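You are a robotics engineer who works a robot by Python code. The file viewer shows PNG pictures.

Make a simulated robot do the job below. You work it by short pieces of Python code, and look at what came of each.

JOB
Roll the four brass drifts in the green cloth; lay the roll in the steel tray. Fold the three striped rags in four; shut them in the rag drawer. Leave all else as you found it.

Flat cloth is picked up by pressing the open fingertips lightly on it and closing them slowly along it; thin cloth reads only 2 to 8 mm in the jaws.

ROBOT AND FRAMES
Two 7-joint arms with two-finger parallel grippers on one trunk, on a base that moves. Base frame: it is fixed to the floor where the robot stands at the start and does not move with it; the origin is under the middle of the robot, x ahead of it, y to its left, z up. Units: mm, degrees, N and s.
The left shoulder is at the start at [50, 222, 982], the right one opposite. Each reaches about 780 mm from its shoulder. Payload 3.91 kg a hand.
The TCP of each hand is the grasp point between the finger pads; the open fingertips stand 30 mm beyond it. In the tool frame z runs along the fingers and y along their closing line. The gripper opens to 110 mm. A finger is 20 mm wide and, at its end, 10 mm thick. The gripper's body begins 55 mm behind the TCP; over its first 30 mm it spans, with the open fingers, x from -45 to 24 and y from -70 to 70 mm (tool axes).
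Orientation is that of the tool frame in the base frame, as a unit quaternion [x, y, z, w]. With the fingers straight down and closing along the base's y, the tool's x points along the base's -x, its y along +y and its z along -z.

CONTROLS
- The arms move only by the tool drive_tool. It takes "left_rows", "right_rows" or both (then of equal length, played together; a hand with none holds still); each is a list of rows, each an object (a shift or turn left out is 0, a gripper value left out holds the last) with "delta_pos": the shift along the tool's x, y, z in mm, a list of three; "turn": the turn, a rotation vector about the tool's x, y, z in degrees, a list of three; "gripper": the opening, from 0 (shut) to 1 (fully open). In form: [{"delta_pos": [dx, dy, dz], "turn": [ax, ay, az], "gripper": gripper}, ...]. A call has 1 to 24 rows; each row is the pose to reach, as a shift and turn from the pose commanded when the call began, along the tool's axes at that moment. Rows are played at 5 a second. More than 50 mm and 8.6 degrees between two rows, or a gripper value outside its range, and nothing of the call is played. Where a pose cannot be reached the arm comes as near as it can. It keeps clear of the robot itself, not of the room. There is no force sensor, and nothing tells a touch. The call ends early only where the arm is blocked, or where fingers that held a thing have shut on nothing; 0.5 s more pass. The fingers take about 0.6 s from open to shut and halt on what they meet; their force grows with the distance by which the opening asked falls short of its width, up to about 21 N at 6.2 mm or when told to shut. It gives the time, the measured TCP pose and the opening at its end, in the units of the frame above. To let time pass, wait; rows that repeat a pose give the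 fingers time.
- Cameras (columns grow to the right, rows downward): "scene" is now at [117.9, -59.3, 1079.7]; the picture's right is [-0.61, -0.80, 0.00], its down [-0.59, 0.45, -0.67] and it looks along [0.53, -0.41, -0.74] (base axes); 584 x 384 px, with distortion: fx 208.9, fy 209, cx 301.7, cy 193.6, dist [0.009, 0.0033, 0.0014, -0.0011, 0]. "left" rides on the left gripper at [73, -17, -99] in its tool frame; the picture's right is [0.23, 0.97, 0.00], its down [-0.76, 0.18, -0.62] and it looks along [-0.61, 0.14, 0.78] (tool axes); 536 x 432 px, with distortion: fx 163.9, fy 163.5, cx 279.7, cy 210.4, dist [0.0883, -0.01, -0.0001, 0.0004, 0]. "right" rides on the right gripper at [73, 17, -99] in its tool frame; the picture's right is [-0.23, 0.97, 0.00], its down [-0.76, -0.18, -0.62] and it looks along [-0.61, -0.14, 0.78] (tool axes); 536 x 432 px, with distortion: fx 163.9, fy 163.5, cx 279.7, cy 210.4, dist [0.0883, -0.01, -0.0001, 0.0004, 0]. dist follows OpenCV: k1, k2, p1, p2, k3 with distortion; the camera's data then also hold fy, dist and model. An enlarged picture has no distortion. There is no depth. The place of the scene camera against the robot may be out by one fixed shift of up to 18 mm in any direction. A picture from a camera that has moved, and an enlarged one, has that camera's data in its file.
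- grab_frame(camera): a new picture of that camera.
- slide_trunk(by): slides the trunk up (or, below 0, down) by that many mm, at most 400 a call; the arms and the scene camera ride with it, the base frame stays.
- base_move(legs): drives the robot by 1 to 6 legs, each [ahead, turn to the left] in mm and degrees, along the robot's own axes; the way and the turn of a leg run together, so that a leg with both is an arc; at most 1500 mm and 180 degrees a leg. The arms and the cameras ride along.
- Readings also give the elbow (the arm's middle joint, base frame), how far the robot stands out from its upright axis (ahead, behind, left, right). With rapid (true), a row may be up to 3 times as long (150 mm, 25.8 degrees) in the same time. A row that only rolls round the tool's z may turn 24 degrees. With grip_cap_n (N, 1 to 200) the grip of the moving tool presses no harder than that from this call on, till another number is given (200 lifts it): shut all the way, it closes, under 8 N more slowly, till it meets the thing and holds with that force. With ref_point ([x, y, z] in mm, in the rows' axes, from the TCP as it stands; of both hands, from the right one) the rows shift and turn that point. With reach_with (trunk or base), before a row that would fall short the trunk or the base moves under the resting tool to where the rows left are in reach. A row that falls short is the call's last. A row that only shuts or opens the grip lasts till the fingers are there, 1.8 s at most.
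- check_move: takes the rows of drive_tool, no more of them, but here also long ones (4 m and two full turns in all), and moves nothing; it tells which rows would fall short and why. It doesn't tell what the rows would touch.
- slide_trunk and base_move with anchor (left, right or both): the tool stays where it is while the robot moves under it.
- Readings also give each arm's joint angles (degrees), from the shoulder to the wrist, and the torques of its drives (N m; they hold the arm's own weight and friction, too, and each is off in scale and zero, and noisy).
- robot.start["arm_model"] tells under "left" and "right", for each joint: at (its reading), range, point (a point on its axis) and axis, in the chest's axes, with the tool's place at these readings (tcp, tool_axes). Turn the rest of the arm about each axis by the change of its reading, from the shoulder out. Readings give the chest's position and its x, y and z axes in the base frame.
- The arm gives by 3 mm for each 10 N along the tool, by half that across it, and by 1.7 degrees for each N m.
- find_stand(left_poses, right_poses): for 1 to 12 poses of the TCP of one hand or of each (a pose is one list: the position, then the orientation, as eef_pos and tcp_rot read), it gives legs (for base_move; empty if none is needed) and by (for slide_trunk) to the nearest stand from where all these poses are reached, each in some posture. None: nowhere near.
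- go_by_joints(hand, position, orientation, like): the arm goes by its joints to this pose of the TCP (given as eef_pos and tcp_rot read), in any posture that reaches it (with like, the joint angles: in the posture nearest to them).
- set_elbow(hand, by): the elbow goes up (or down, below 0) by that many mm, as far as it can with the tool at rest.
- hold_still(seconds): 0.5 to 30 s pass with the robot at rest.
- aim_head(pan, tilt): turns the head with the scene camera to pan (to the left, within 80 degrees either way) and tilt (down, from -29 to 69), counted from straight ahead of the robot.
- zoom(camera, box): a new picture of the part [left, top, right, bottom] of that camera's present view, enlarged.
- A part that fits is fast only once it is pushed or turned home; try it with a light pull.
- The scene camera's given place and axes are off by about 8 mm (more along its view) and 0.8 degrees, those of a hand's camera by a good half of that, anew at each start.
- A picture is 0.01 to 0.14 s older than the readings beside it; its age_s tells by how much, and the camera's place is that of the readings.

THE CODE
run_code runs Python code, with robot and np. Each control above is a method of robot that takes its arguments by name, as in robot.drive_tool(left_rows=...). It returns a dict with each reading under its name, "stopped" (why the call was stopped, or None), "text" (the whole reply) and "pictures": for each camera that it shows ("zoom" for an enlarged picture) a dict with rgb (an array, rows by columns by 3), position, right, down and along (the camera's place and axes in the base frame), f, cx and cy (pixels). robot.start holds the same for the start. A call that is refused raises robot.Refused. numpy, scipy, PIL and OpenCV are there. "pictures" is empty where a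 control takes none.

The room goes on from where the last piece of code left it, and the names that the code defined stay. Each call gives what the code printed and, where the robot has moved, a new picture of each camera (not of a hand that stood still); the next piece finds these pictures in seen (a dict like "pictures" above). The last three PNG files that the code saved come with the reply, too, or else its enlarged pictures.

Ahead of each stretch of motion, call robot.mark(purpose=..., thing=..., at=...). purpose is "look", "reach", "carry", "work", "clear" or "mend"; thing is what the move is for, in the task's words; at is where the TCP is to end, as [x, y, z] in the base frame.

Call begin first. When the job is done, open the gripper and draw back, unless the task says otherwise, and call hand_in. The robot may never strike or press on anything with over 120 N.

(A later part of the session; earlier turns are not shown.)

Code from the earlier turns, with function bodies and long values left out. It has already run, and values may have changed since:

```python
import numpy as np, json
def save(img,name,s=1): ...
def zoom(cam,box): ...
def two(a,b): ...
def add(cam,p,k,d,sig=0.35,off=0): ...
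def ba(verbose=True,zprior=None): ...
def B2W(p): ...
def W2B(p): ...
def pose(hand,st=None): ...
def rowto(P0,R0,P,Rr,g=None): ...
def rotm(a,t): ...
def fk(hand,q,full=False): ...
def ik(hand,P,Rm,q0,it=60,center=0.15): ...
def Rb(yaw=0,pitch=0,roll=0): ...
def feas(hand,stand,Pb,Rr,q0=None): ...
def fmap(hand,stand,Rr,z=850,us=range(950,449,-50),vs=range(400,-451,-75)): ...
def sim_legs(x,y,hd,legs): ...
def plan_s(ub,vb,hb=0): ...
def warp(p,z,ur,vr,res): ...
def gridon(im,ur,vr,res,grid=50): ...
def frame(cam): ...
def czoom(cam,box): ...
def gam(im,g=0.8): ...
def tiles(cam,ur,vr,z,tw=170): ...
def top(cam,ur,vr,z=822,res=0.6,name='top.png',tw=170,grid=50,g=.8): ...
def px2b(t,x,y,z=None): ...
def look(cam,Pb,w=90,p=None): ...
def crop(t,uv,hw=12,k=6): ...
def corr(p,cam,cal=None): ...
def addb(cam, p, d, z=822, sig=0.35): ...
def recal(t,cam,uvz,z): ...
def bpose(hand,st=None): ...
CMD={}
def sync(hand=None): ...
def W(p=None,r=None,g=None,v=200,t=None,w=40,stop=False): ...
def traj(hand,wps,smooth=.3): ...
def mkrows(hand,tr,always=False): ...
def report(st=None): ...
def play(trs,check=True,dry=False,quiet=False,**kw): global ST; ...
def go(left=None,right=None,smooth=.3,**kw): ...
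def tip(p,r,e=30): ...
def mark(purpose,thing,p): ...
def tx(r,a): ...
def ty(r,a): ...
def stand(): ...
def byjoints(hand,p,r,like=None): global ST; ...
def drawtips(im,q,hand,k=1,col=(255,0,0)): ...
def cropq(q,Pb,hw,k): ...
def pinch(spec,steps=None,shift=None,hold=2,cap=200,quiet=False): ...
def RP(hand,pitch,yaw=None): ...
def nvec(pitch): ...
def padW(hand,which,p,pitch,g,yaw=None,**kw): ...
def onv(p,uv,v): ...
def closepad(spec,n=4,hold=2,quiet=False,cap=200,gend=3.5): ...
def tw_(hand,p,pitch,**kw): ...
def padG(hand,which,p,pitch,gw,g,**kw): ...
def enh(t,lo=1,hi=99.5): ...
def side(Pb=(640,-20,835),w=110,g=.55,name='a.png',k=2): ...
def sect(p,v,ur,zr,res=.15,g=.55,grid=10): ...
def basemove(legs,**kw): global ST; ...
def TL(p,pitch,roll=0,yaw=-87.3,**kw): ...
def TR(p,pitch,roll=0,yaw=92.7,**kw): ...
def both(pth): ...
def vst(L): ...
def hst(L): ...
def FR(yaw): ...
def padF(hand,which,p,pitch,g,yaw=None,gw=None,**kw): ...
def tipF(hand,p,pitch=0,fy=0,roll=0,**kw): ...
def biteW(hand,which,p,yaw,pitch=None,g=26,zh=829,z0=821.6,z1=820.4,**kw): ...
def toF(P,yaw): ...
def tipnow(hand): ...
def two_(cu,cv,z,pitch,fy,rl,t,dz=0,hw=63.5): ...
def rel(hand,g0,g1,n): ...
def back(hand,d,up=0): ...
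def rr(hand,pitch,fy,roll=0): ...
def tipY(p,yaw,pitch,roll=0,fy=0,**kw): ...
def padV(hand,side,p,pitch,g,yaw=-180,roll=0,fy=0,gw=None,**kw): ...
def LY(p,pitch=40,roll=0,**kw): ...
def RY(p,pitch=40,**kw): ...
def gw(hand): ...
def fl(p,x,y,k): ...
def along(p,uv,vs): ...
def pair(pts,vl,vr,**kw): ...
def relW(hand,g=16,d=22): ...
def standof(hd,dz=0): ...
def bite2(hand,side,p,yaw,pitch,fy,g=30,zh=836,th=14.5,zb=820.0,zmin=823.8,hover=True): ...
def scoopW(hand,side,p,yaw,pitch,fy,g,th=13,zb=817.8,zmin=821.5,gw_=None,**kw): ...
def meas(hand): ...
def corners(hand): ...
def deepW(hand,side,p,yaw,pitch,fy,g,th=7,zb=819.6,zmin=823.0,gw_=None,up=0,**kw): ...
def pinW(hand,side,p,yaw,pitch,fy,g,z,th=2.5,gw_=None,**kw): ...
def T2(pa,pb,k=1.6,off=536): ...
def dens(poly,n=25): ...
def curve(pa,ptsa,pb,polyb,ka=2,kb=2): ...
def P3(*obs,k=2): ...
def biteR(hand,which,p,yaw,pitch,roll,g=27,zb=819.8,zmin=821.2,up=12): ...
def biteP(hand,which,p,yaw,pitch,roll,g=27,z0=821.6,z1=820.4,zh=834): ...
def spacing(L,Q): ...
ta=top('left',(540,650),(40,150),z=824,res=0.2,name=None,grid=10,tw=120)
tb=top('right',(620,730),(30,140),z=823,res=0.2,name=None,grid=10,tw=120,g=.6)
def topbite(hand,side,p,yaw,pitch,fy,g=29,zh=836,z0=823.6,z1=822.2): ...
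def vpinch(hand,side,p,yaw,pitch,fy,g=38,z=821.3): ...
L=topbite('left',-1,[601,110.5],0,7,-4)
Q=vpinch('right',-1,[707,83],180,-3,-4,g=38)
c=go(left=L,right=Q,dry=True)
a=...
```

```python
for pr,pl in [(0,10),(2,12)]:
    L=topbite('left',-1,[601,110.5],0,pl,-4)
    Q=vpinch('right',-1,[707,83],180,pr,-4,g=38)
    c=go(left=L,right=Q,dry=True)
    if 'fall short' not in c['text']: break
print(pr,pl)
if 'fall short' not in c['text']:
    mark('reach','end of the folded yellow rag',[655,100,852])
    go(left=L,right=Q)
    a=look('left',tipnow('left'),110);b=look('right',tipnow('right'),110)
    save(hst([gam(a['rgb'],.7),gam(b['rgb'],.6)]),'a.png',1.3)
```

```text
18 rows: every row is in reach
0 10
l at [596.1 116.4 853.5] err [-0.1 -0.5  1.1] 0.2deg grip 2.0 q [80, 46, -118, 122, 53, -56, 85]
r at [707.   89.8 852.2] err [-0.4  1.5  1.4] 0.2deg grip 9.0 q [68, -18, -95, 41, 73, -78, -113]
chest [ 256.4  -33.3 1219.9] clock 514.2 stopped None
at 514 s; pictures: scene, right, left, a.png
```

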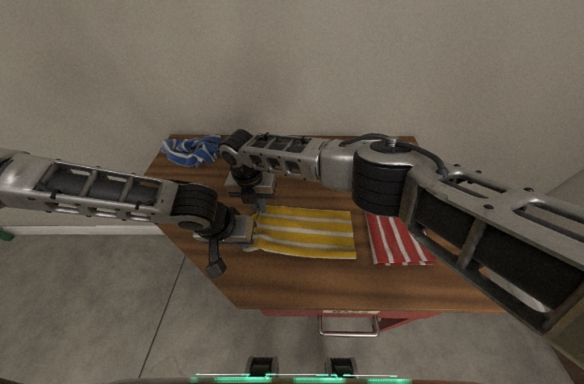

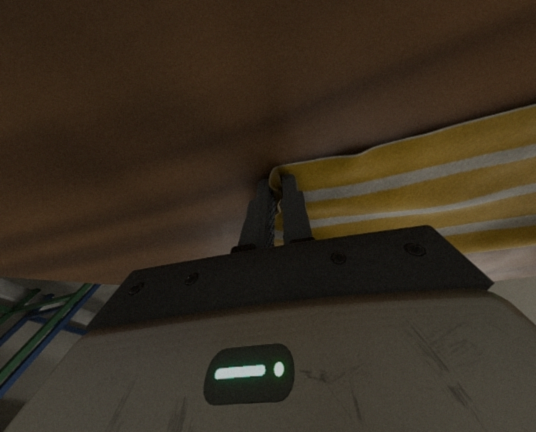

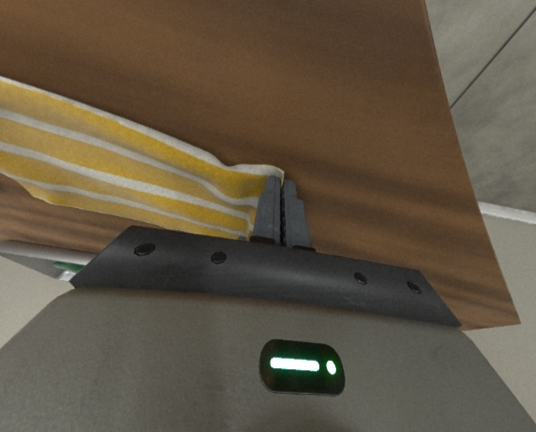

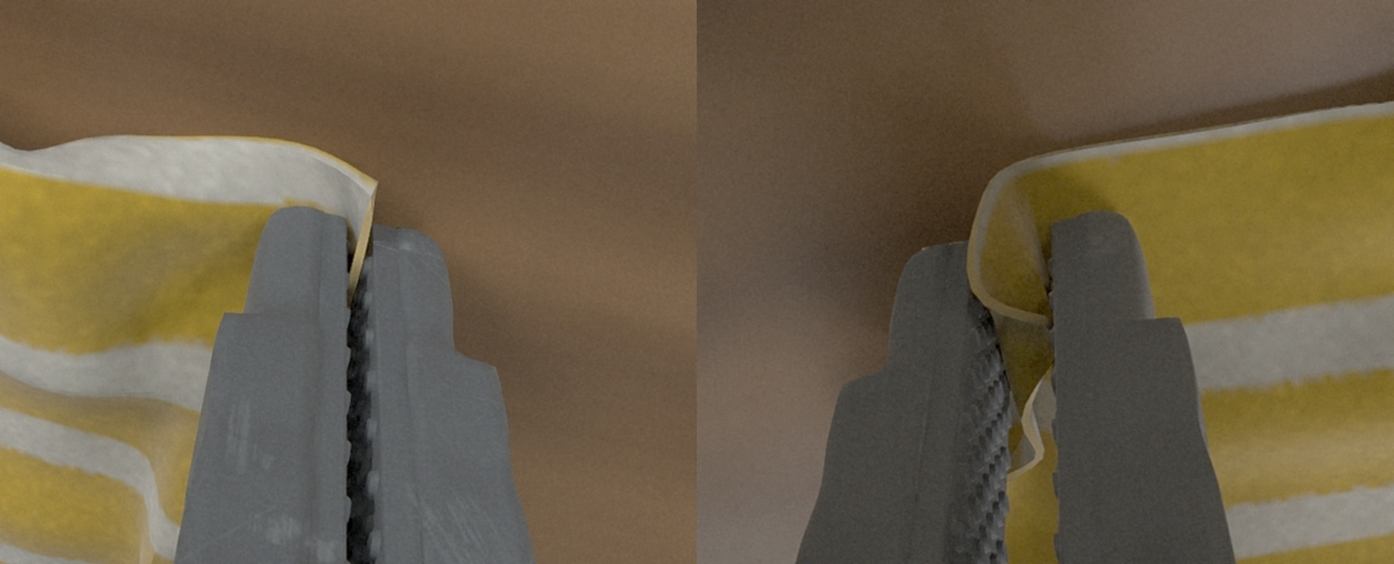

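```python
mark('work','yellow rag',[640,-135,875])
go(left=[tipY([600,98,868],0,9,-6,-4,t=.7)],right=[tipY([706,76,862],180,-1,-1,-4,t=.7)])
a=look('left',tipnow('left'),150);b=look('right',tipnow('right'),150)
save(hst([gam(a['rgb'],.7),gam(b['rgb'],.6)]),'a.png',1.3)
t=top('scene',(520,780),(-240,160),z=824,res=0.4,name='t.png',grid=20)
```

```text
l at [595.2 101.1 897.7] err [-0.3 -0.3  0.2] 0.2deg grip 2.0 q [86, 45, -116, 126, 61, -62, 85]
r at [706.3  76.3 892.1] err [-0.3 -0.2  0.1] 0.2deg grip 9.0 q [72, -12, -92, 54, 75, -83, -109]
chest [ 256.8  -33.3 1219.5] clock 515.6 stopped None
at 516 s; pictures: scene, right, left, a.png, t.png
```

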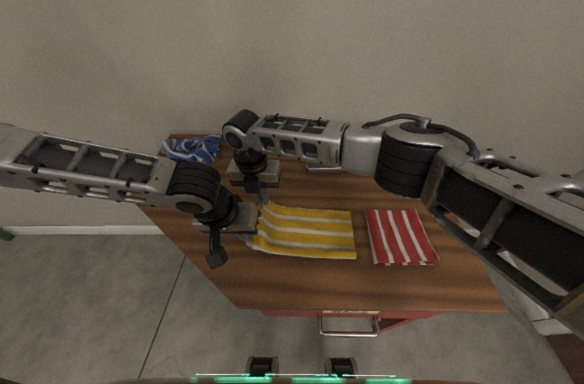

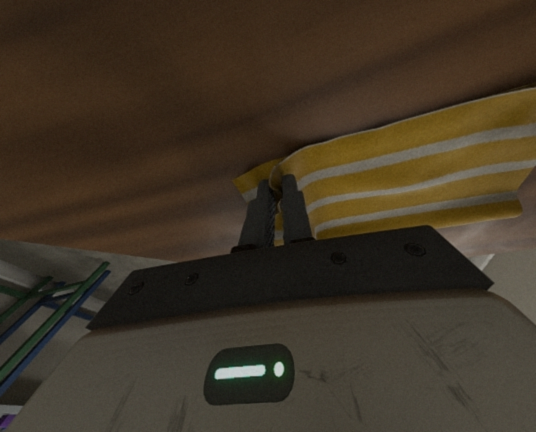

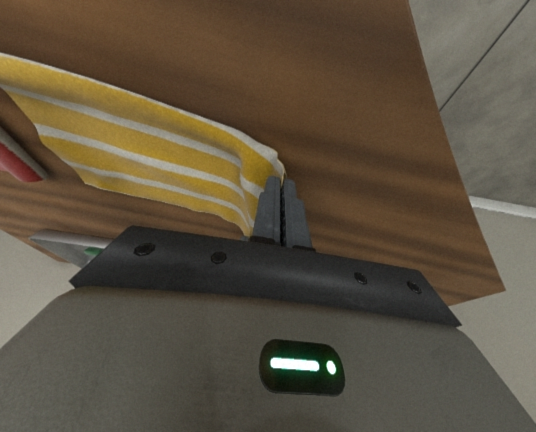

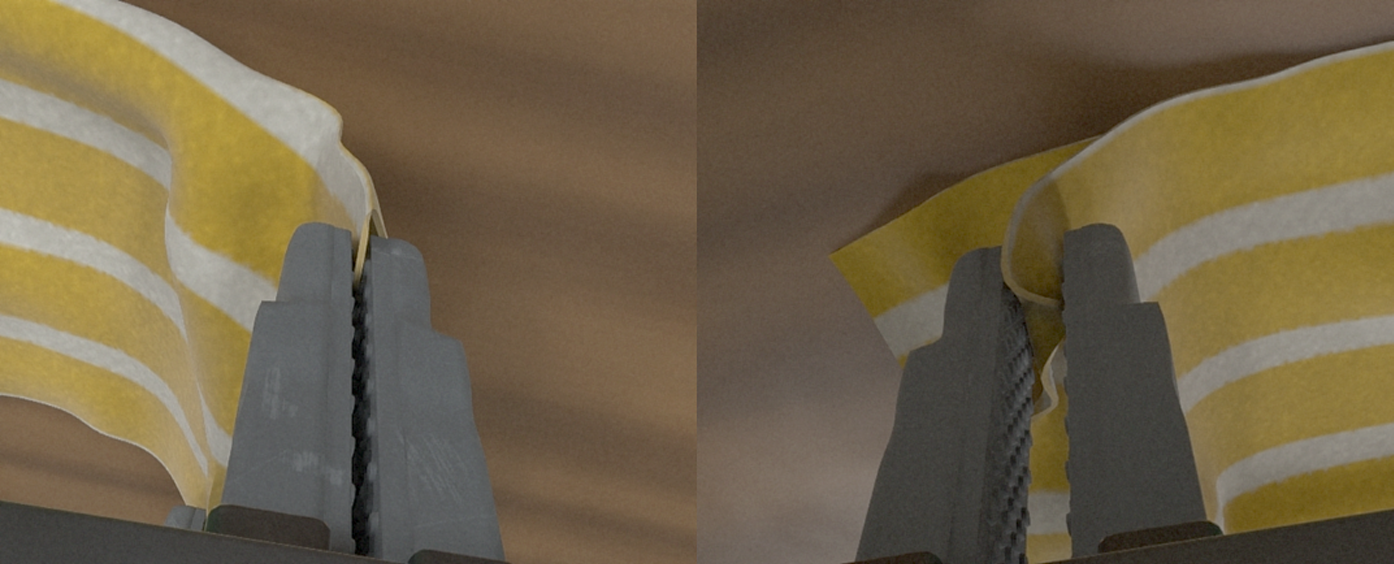

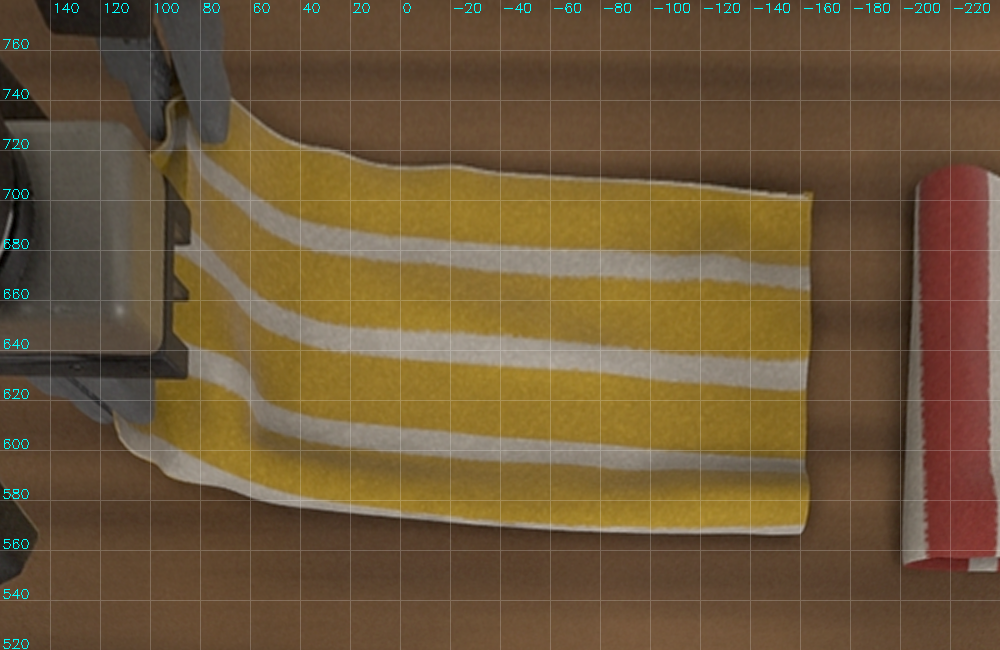

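```python
mark('mend','open corner of the yellow rag',[700,95,855])
L=[tipY([602,112,880],0,14,-8,-4,t=1.2)]
Q=[tipY([706,86,836],180,0,-1,-4,t=.6,stop=True),padV('right',-1,[703,78,840],0,46,yaw=180,roll=-1,fy=-4,t=.6)]
c=go(left=L,right=Q,dry=True)
go(left=L,right=Q)
a=look('left',[690,115,828],110);b=look('right',[700,105,825],130)
save(hst([gam(a['rgb'],.7),gam(b['rgb'],.6)]),'a.png',1.5)
```

```text
10 rows: every row is in reach
l at [595.2 116.5 909.1] err [ 0.2 -0.1  0.3] 0.3deg grip 2.0 q [86, 51, -116, 131, 54, -61, 87]
r at [704.8 101.7 869.7] err [0.2 0.2 0.1] 0.2deg grip 46.0 q [69, -19, -92, 43, 73, -80, -112]
chest [ 256.8  -33.3 1219.5] clock 518.0 stopped None
at 518 s; pictures: scene, right, left, a.png
```

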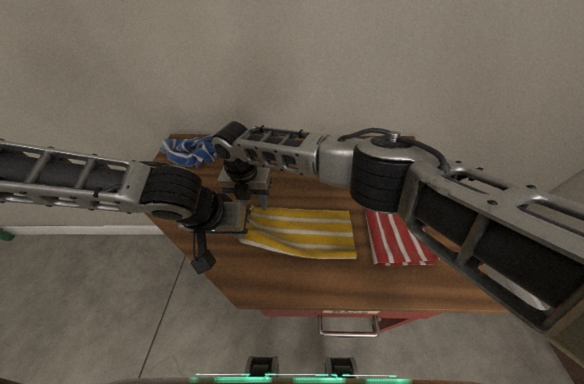

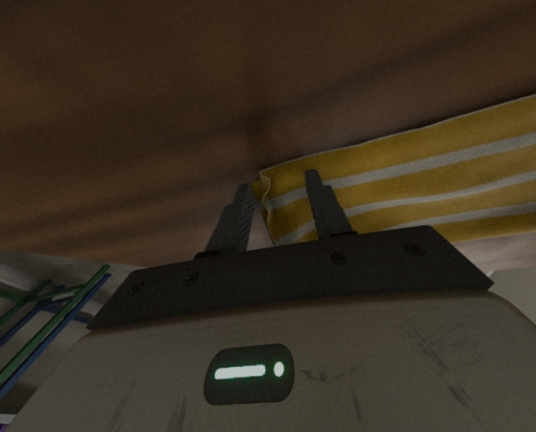

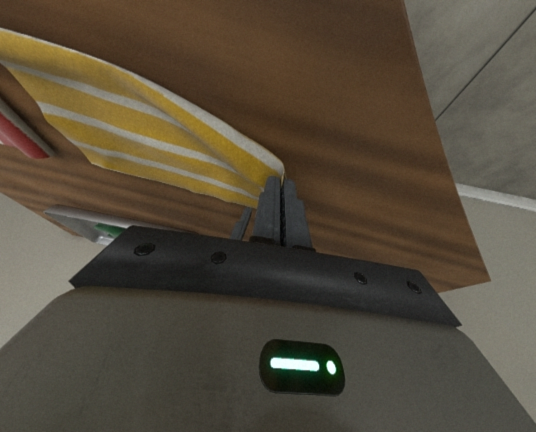

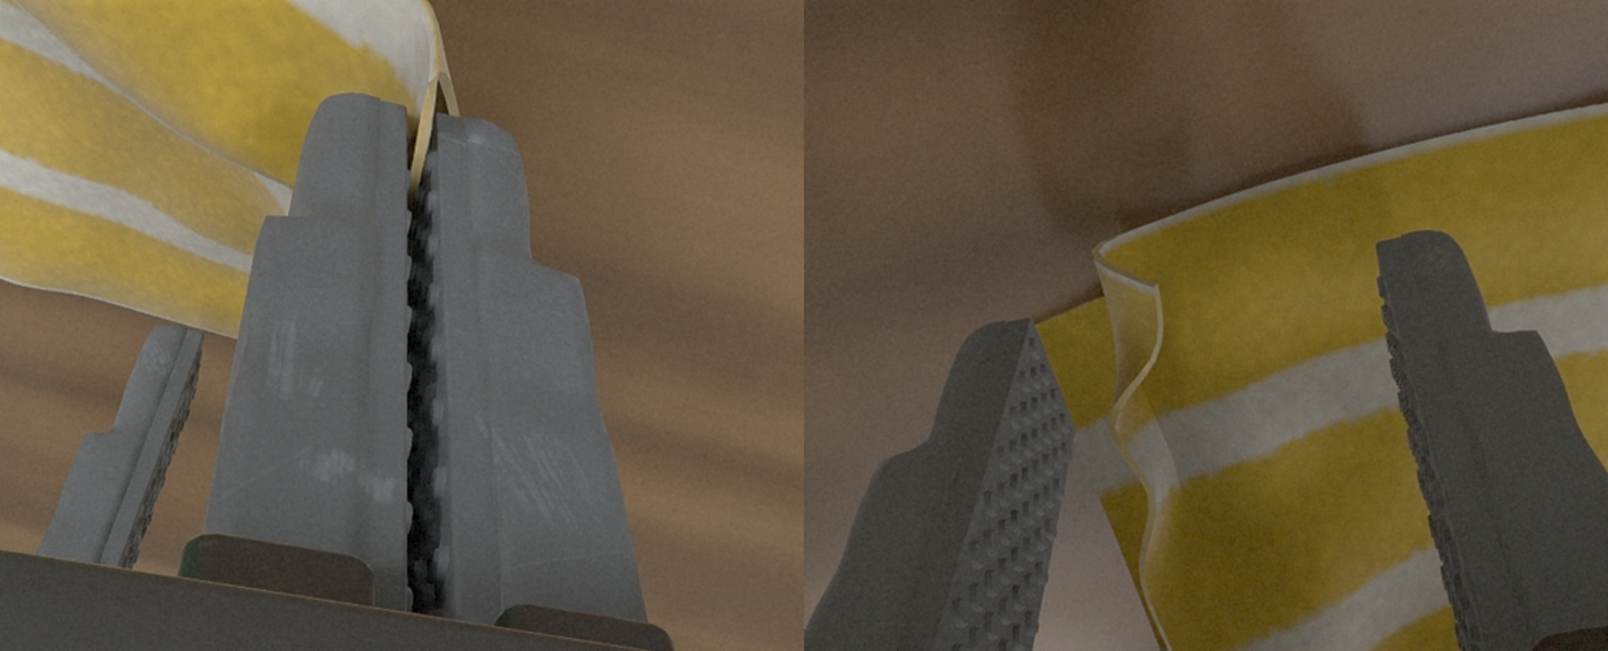

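```python
tb=top('right',(630,740),(50,150),z=821.5,res=0.18,name='t.png',grid=10,tw=120,g=.6)
s_=look('scene',[660,100,840],70);save(gam(s_['rgb'],.7),'s.png',1.3)
print(W2B(b['position']))
```

```text
[773.3  81.  965.5]
at 518 s; pictures: t.png, s.png
```

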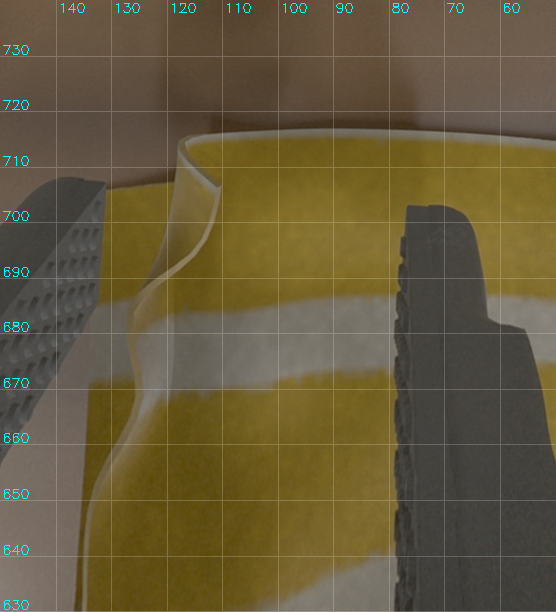

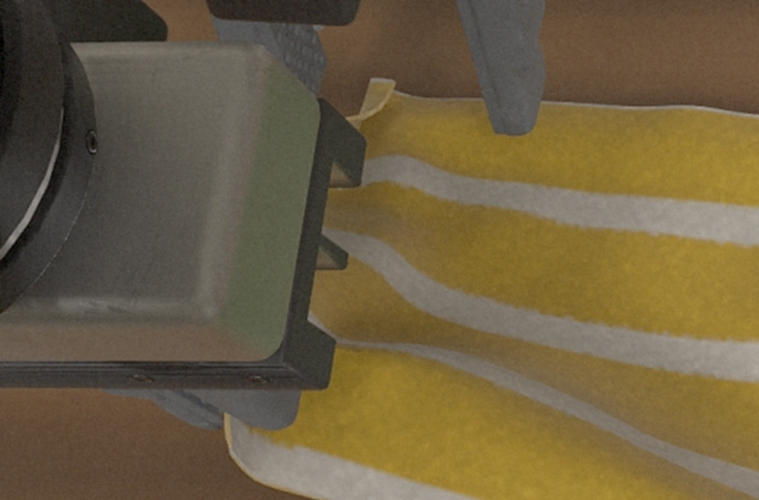

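```python
mark('mend','open corner of the yellow rag',[684,105,852])
basemove([[0,7]],anchor='both')
print(CMD['left'][2],CMD['right'][2],tipnow('left'),tipnow('right'))
CMD['left'][2]=0;CMD['right'][2]=46
tb=top('right',(630,740),(50,150),z=821.5,res=0.18,name='t.png',grid=10,tw=120,g=.6)
```

```text
l at [593.7 120.3 908.7] err [0. 0. 0.] 0.0deg grip 2.0 q [86, 47, -116, 128, 56, -60, 85]
r at [703.3 106.5 869.1] err [0. 0. 0.] 0.0deg grip 46.0 q [70, -13, -93, 49, 74, -79, -108]
chest [ 257.   -33.6 1220.5] clock 522.9 stopped stopped in leg 1: the robot was blocked; the commanded pose is now the measured one
robot [260.3 -36.2] 3.8999999999999986
clock: 522.9
left_eef_pos: [603.7, -50.1, 908.7]
left_tcp_rot: [0.163, 0.977, -0.088, 0.108]
left_gripper_width: 2.0
left_joint angles: [86.3, 46.6, -115.8, 128.1, 55.5, -59.8, 84.9]
left_joint torques: [9.01, 0.86, 4.42, 1.67, -0.28, 0.21, -0.05]
left_elbow: [587.0, 257.0, 1198.0]
right_eef_pos: [705.1, -93.9, 869.1]
right_tcp_rot: [0.986, -0.169, -0.001, 0.01]
right_gripper_width: 46.0
right_joint angles: [70.1, -13.3, -93.4, 49.2, 73.8, -79.4, -107.9]
right_joint torques: [12.05, -3.4, 4.16, 1.55, -0.04, 0.01, -0.07]
right_elbow: [520.0, -302.0, 1122.0]
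trunk travel left (down, up): [-463.0, 20.0]
robot x, y, heading: [239.9, -107.4, -12.3]
stands out: [550.0, 290.0, 490.0, 290.0]
chest position: [237.4, -104.0, 1220.5]
chest axes: [[0.9779, -0.2092, 0.0], [0.2092, 0.9779, 0.0001], [0.0, -0.0001, 1.0]]
head pan, tilt: [0.1, 52.0]
stopped in leg 1: the robot was blocked; the commanded pose is now the measured one
0.0 46.0 [600.7 115.9 879.9] [703.3 105.9 839.1]
at 523 s; pictures: scene, right, left, t.png
```

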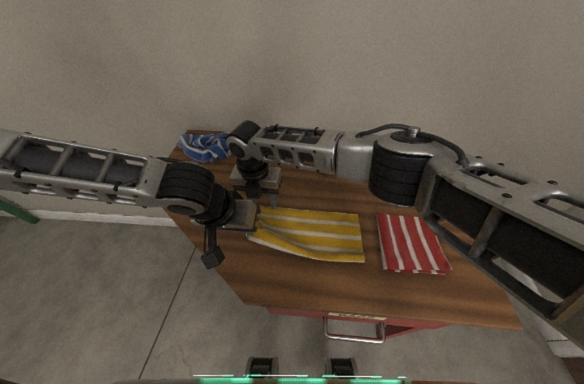

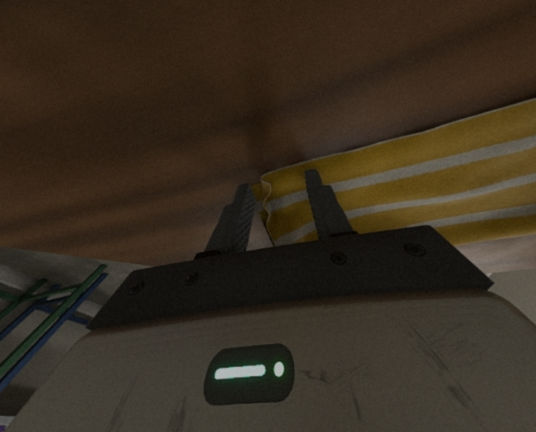

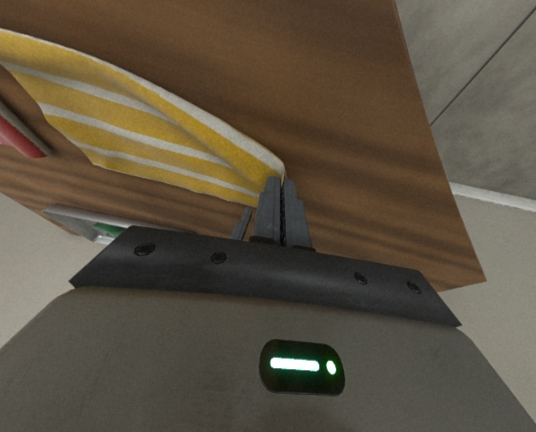

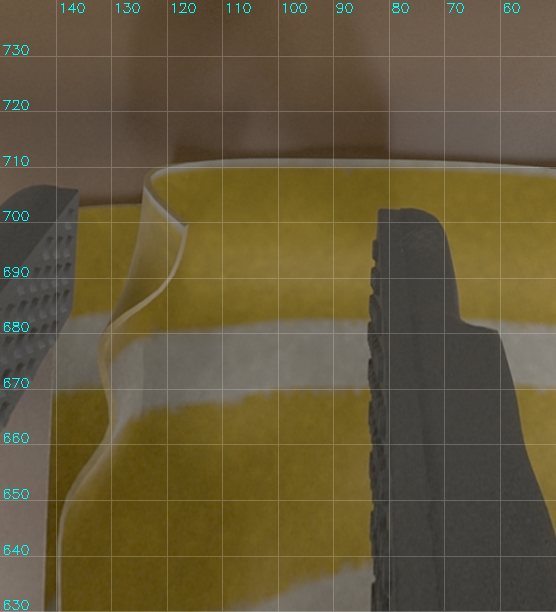

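```python
a_=('right',-1,[673,110],180,0,-2)
L=[tipY([601,114,880],0,27,-8,-4,t=.7)]
Q=[pinW(*a_,37,838,th=3,t=.8,stop=False),pinW(*a_,37,821.6,th=3,t=.6),pinW(*a_,18,820.8,th=3,t=1.0)]
c=go(left=L,right=Q,dry=True)
go(left=L,right=Q)
for k_,v_ in corners('right').items(): print(k_,v_)
b=look('right',tipnow('right'),120);save(gam(b['rgb'],.6),'a.png',1.5)
```

```text
14 rows: every row is in reach
l at [587.5 119.4 906. ] err [-0.1  0.7 -0.5] 0.1deg grip 2.0 q [80, 49, -117, 135, 30, -64, 98]
r at [672.9 121.2 851.5] err [-0.5  0.7  1.2] 0.2deg grip 17.2 q [67, -16, -95, 49, 72, -80, -105]
chest [ 256.7  -33.6 1220.5] clock 526.0 stopped None
(1, 'edge') ([672.5, 111.1], np.float64(822.0))
(1, 'heel') ([672.1, 101.2], np.float64(822.5))
(-1, 'edge') ([673.2, 128.3], np.float64(821.1))
(-1, 'heel') ([673.6, 138.3], np.float64(820.6))
at 526 s; pictures: scene, right, left, a.png
```

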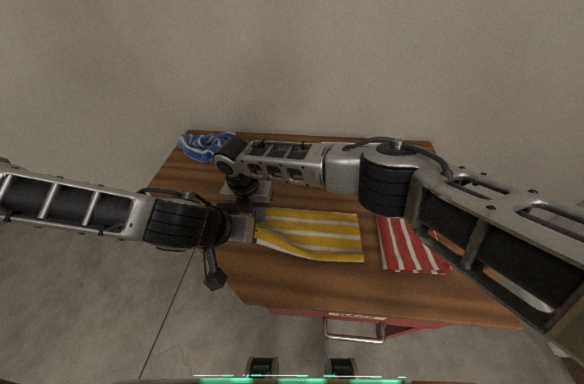

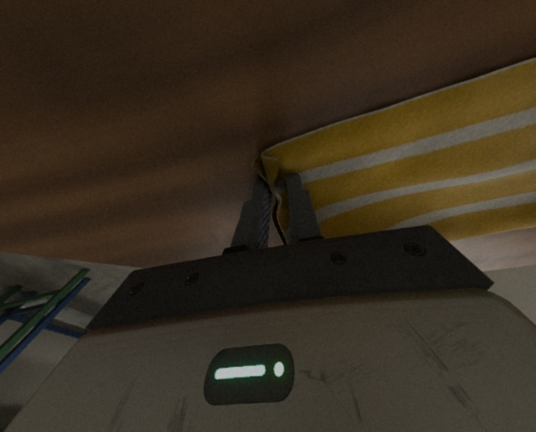

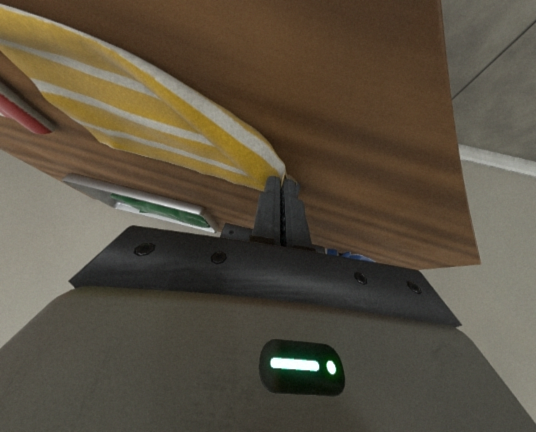

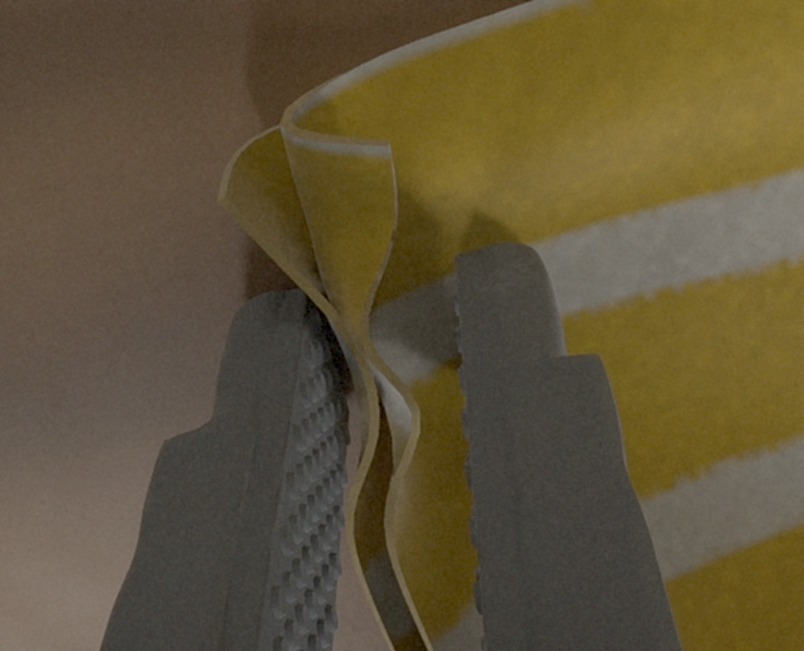

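```python
go(right=[pinW(*a_,0,821.2,th=3,gw_=7,t=.9),W(t=.4,stop=True)])
b=look('right',tipnow('right'),120);save(gam(b['rgb'],.6),'a.png',1.2)
t=top('scene',(520,780),(-240,160),z=824,res=0.4,name='t.png',grid=20)
```

```text
l at [587.4 119.4 906.1] err [-0.3  0.8 -0.4] 0.1deg grip 2.0 q [80, 49, -117, 135, 30, -64, 98]
r at [672.5 116.4 853.1] err [-0.6  1.3  2.1] 0.2deg grip 3.5 q [68, -15, -95, 51, 72, -80, -105]
chest [ 256.5  -33.6 1220.5] clock 527.6 stopped None
at 528 s; pictures: scene, right, a.png, t.png
```

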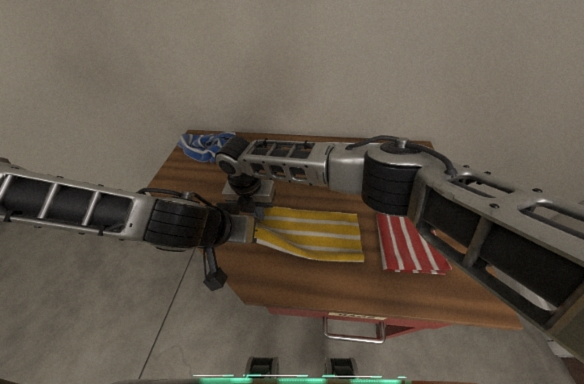

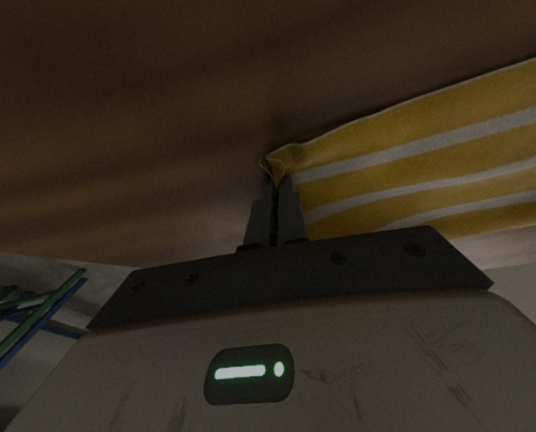

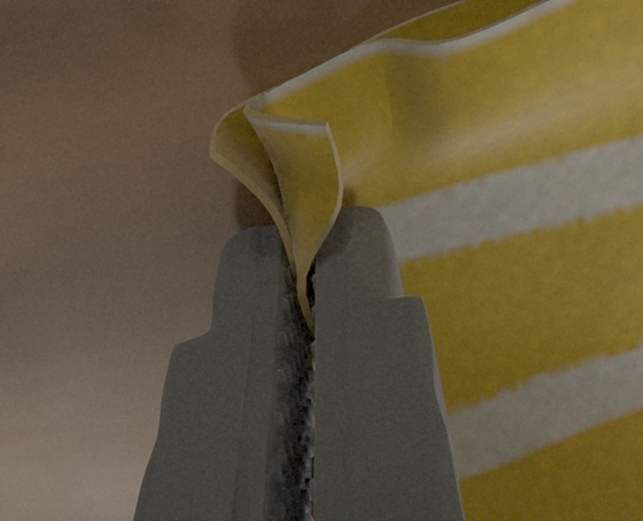

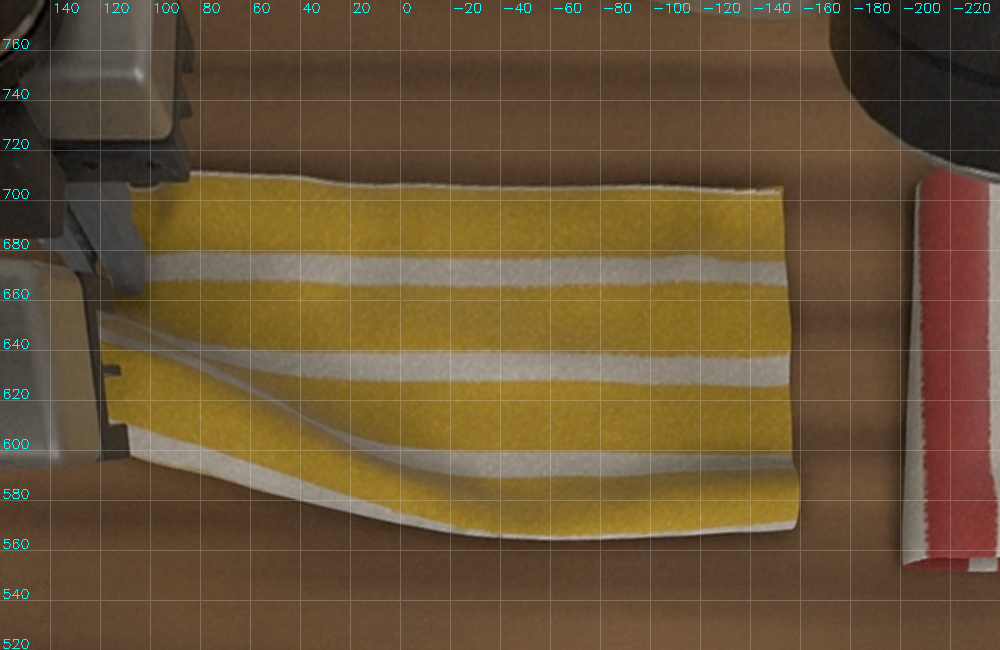

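```python
FL=[tipY([594,98,892],0,26,-8,-3,t=.6),tipY([585,18,932],0,24,-10,-1,t=.7),tipY([581,-58,925],0,22,-12,0,t=.6),tipY([580,-115,885],0,21,-14,1,t=.6),tipY([579,-141,842],0,20,-15,2,t=.6)]
FQ=[tipY([673,96,870],180,-2,-1,-2,t=.6),tipY([672,20,925],180,-5,0,-1,t=.7),tipY([671,-54,918],180,-6,0,0,t=.6),tipY([670,-105,882],180,-7,2,1,t=.6),tipY([670,-129,840],180,-7,4,2,t=.6)]
c=go(left=FL,right=FQ,dry=True)
mark('work','yellow rag',[625,-135,870])
go(left=FL,right=FQ)
a=look('left',tipnow('left'),170);b=look('right',tipnow('right'),170)
save(hst([gam(a['rgb'],.7),gam(b['rgb'],.6)]),'a.png',1.4)
t=top('scene',(520,780),(-220,60),z=828,res=0.4,name='t.png',grid=20)
```

```text
17 rows: every row is in reach
l at [ 570.1 -133.6  869.6] err [1.6 0.4 0.4] 0.3deg grip 2.0 q [68, -2, -108, 103, 39, -73, 117]
r at [ 672.5 -130.7  868.8] err [-1.3  0.3 -0.9] 0.3deg grip 2.7 q [66, 36, -89, 96, 77, -79, -118]
chest [ 256.8  -33.6 1220.4] clock 531.4 stopped None
at 531 s; pictures: scene, right, left, a.png, t.png
```

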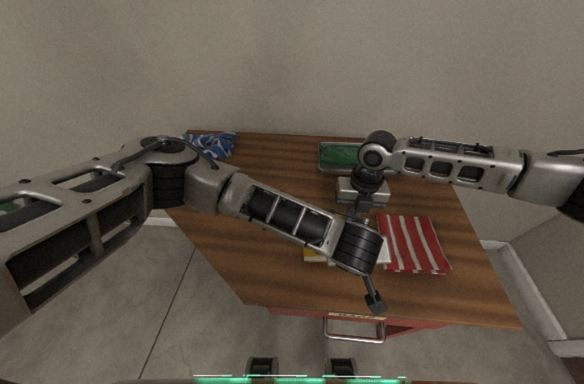

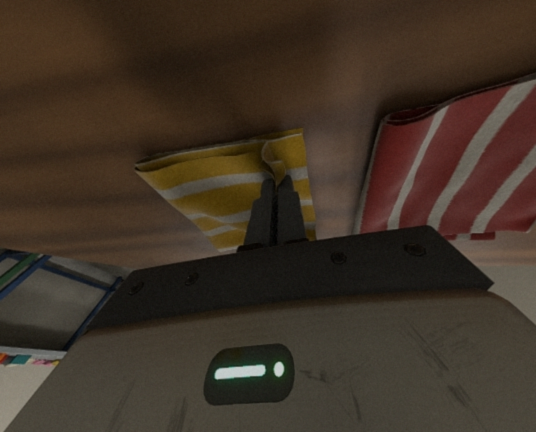

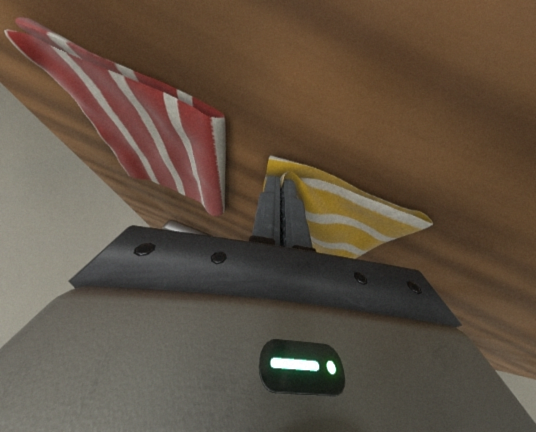

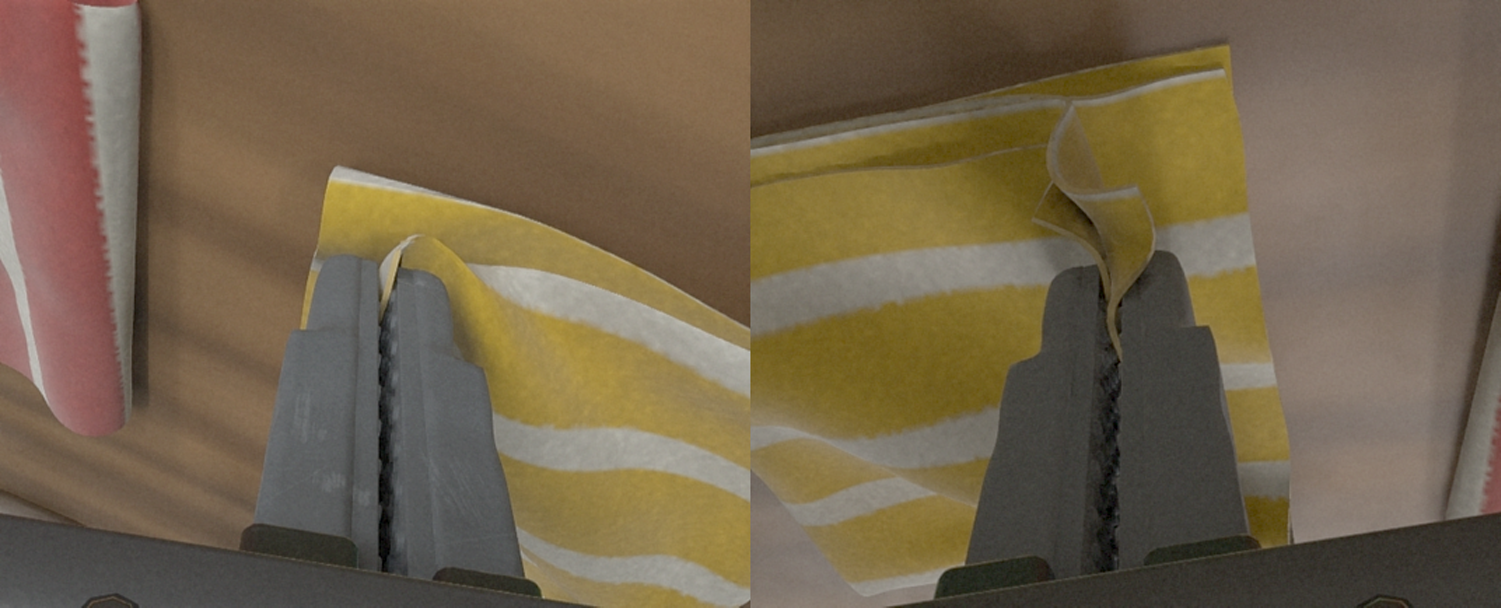

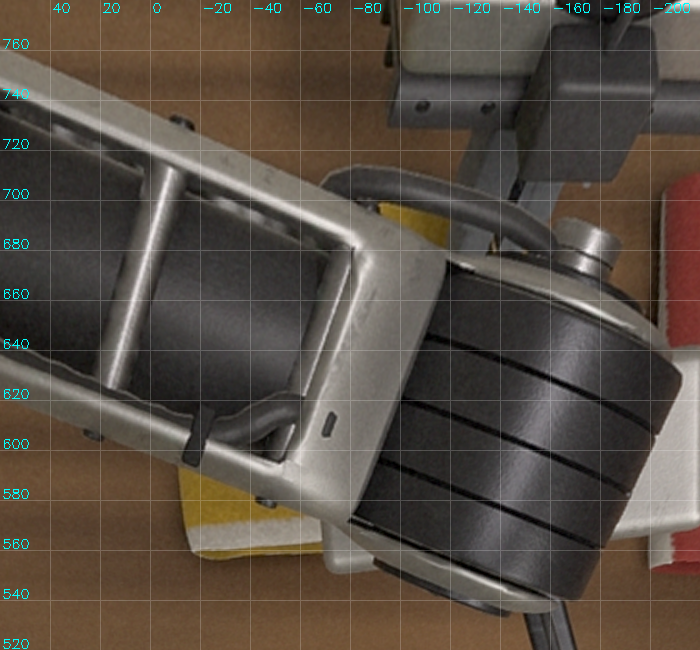

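```python
L=[tipY([580,-141,837],0,20,-15,2,t=.4,stop=True),padV('left',1,[580,-140,837],20,22,yaw=0,roll=-15,t=.5,stop=True),padV('left',1,[579,-166,836],20,22,yaw=0,roll=-18,t=.8),padV('left',1,[572,-170,880],20,24,yaw=0,roll=-18,t=.6)]
Q=[tipY([670,-129,833],180,-7,2,2,t=.4,stop=True),padV('right',1,[671,-127,832.5],-5,30,yaw=180,roll=-4,t=.5,stop=True),padV('right',1,[684,-166,831],-4,30,yaw=180,roll=-4,t=.8),padV('right',1,[695,-178,880],-4,30,yaw=180,roll=-3,t=.6)]
c=go(left=L,right=Q,dry=True)
go(left=L,right=Q)
a=look('left',[600,-110,830],190);b=look('right',[660,-110,830],190)
save(hst([gam(a['rgb'],.7),gam(b['rgb'],.6)]),'a.png',1.4)
```

```text
14 rows: every row is in reach
l at [ 562.7 -172.5  911.1] err [0.9 0.2 0.6] 0.3deg grip 24.6 q [70, -6, -103, 102, 43, -75, 116]
r at [ 696.7 -191.2  910.3] err [-0.4  0.2 -0.4] 0.2deg grip 29.6 q [73, 42, -90, 99, 78, -85, -118]
chest [ 256.8  -33.5 1220.2] clock 534.6 stopped None
at 535 s; pictures: scene, right, left, a.png
```

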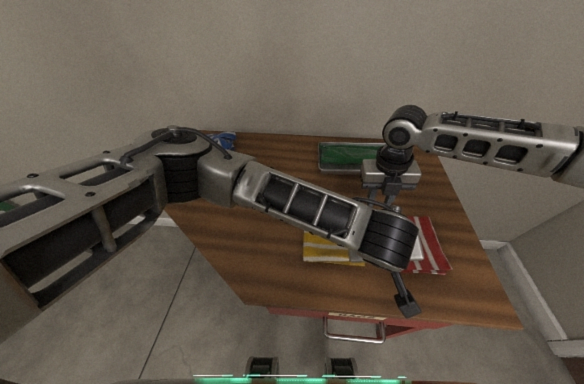

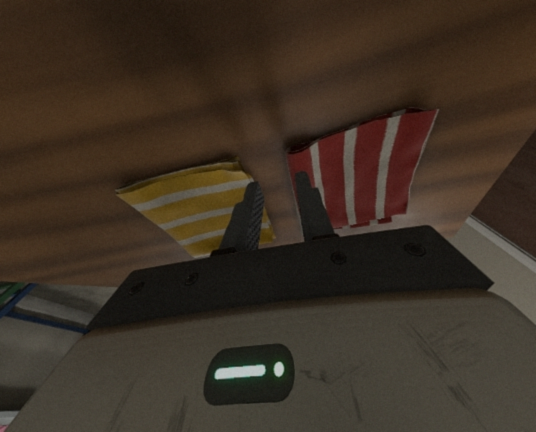

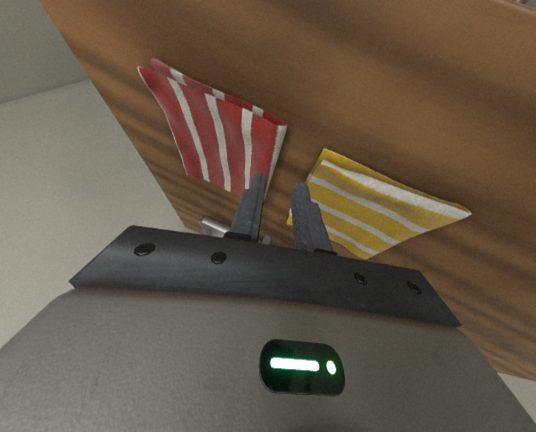

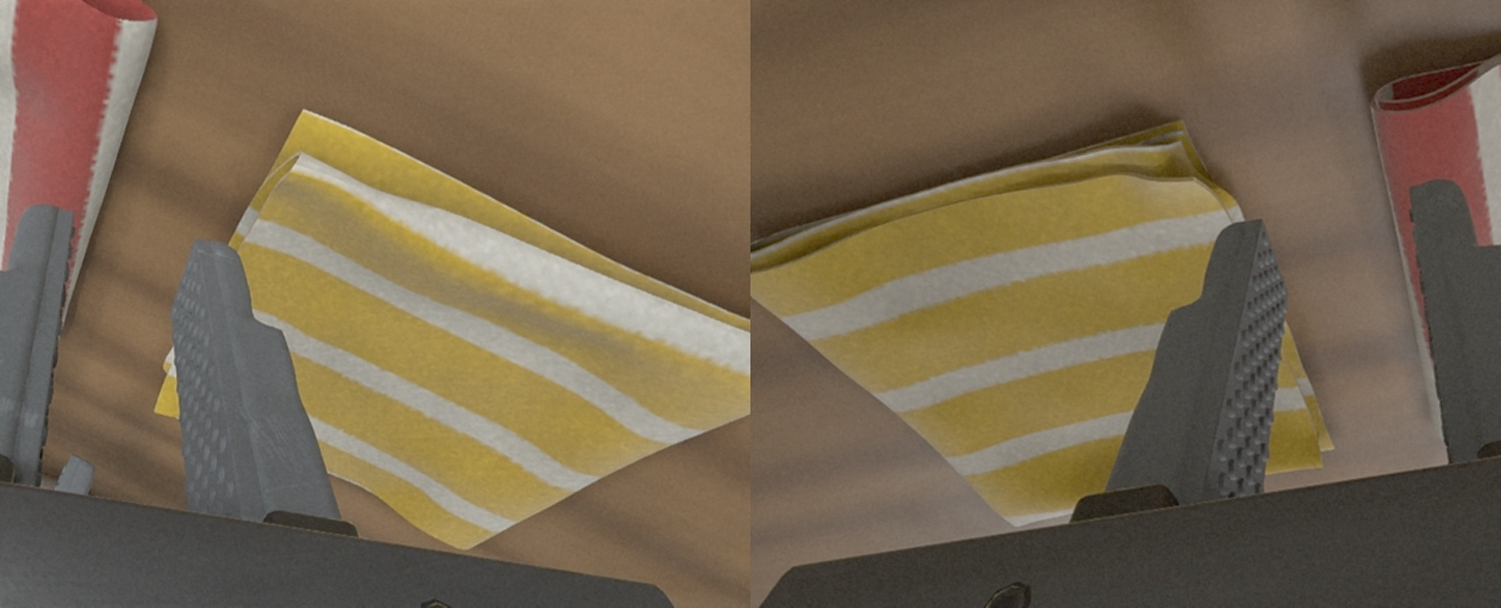

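```python
L=[tipY([600,-60,935],-15,20,-12,g=28,t=.7),tipY([720,220,965],-65,22,-3,t=1.5),tipY([815,400,950],-90,25,3,t=1.0)]
c=go(left=L,dry=True)
mark('reach','blue rag',[802,398,977])
go(left=L)
t=top('scene',(520,760),(-380,40),z=828,res=0.4,name='t.png',grid=20)
a=look('left',[950,370,835],230);save(gam(a['rgb'],.7),'a.png',2)
b=look('scene',[950,370,835],80);save(gam(b['rgb'],.7),'b.png',2)
```

```text
18 rows: every row is in reach
l at [801.4 399.8 977.3] err [-0.9  1.2  0.1] 0.3deg grip 27.7 q [98, 57, -117, 78, 87, -49, -70]
r at [ 696.5 -191.4  910.3] err [-0.6  0.  -0.4] 0.2deg grip 29.6 q [73, 42, -90, 99, 78, -85, -118]
chest [ 256.8  -33.6 1220.1] clock 538.7 stopped None
at 539 s; pictures: scene, left, t.png, a.png, b.png
```

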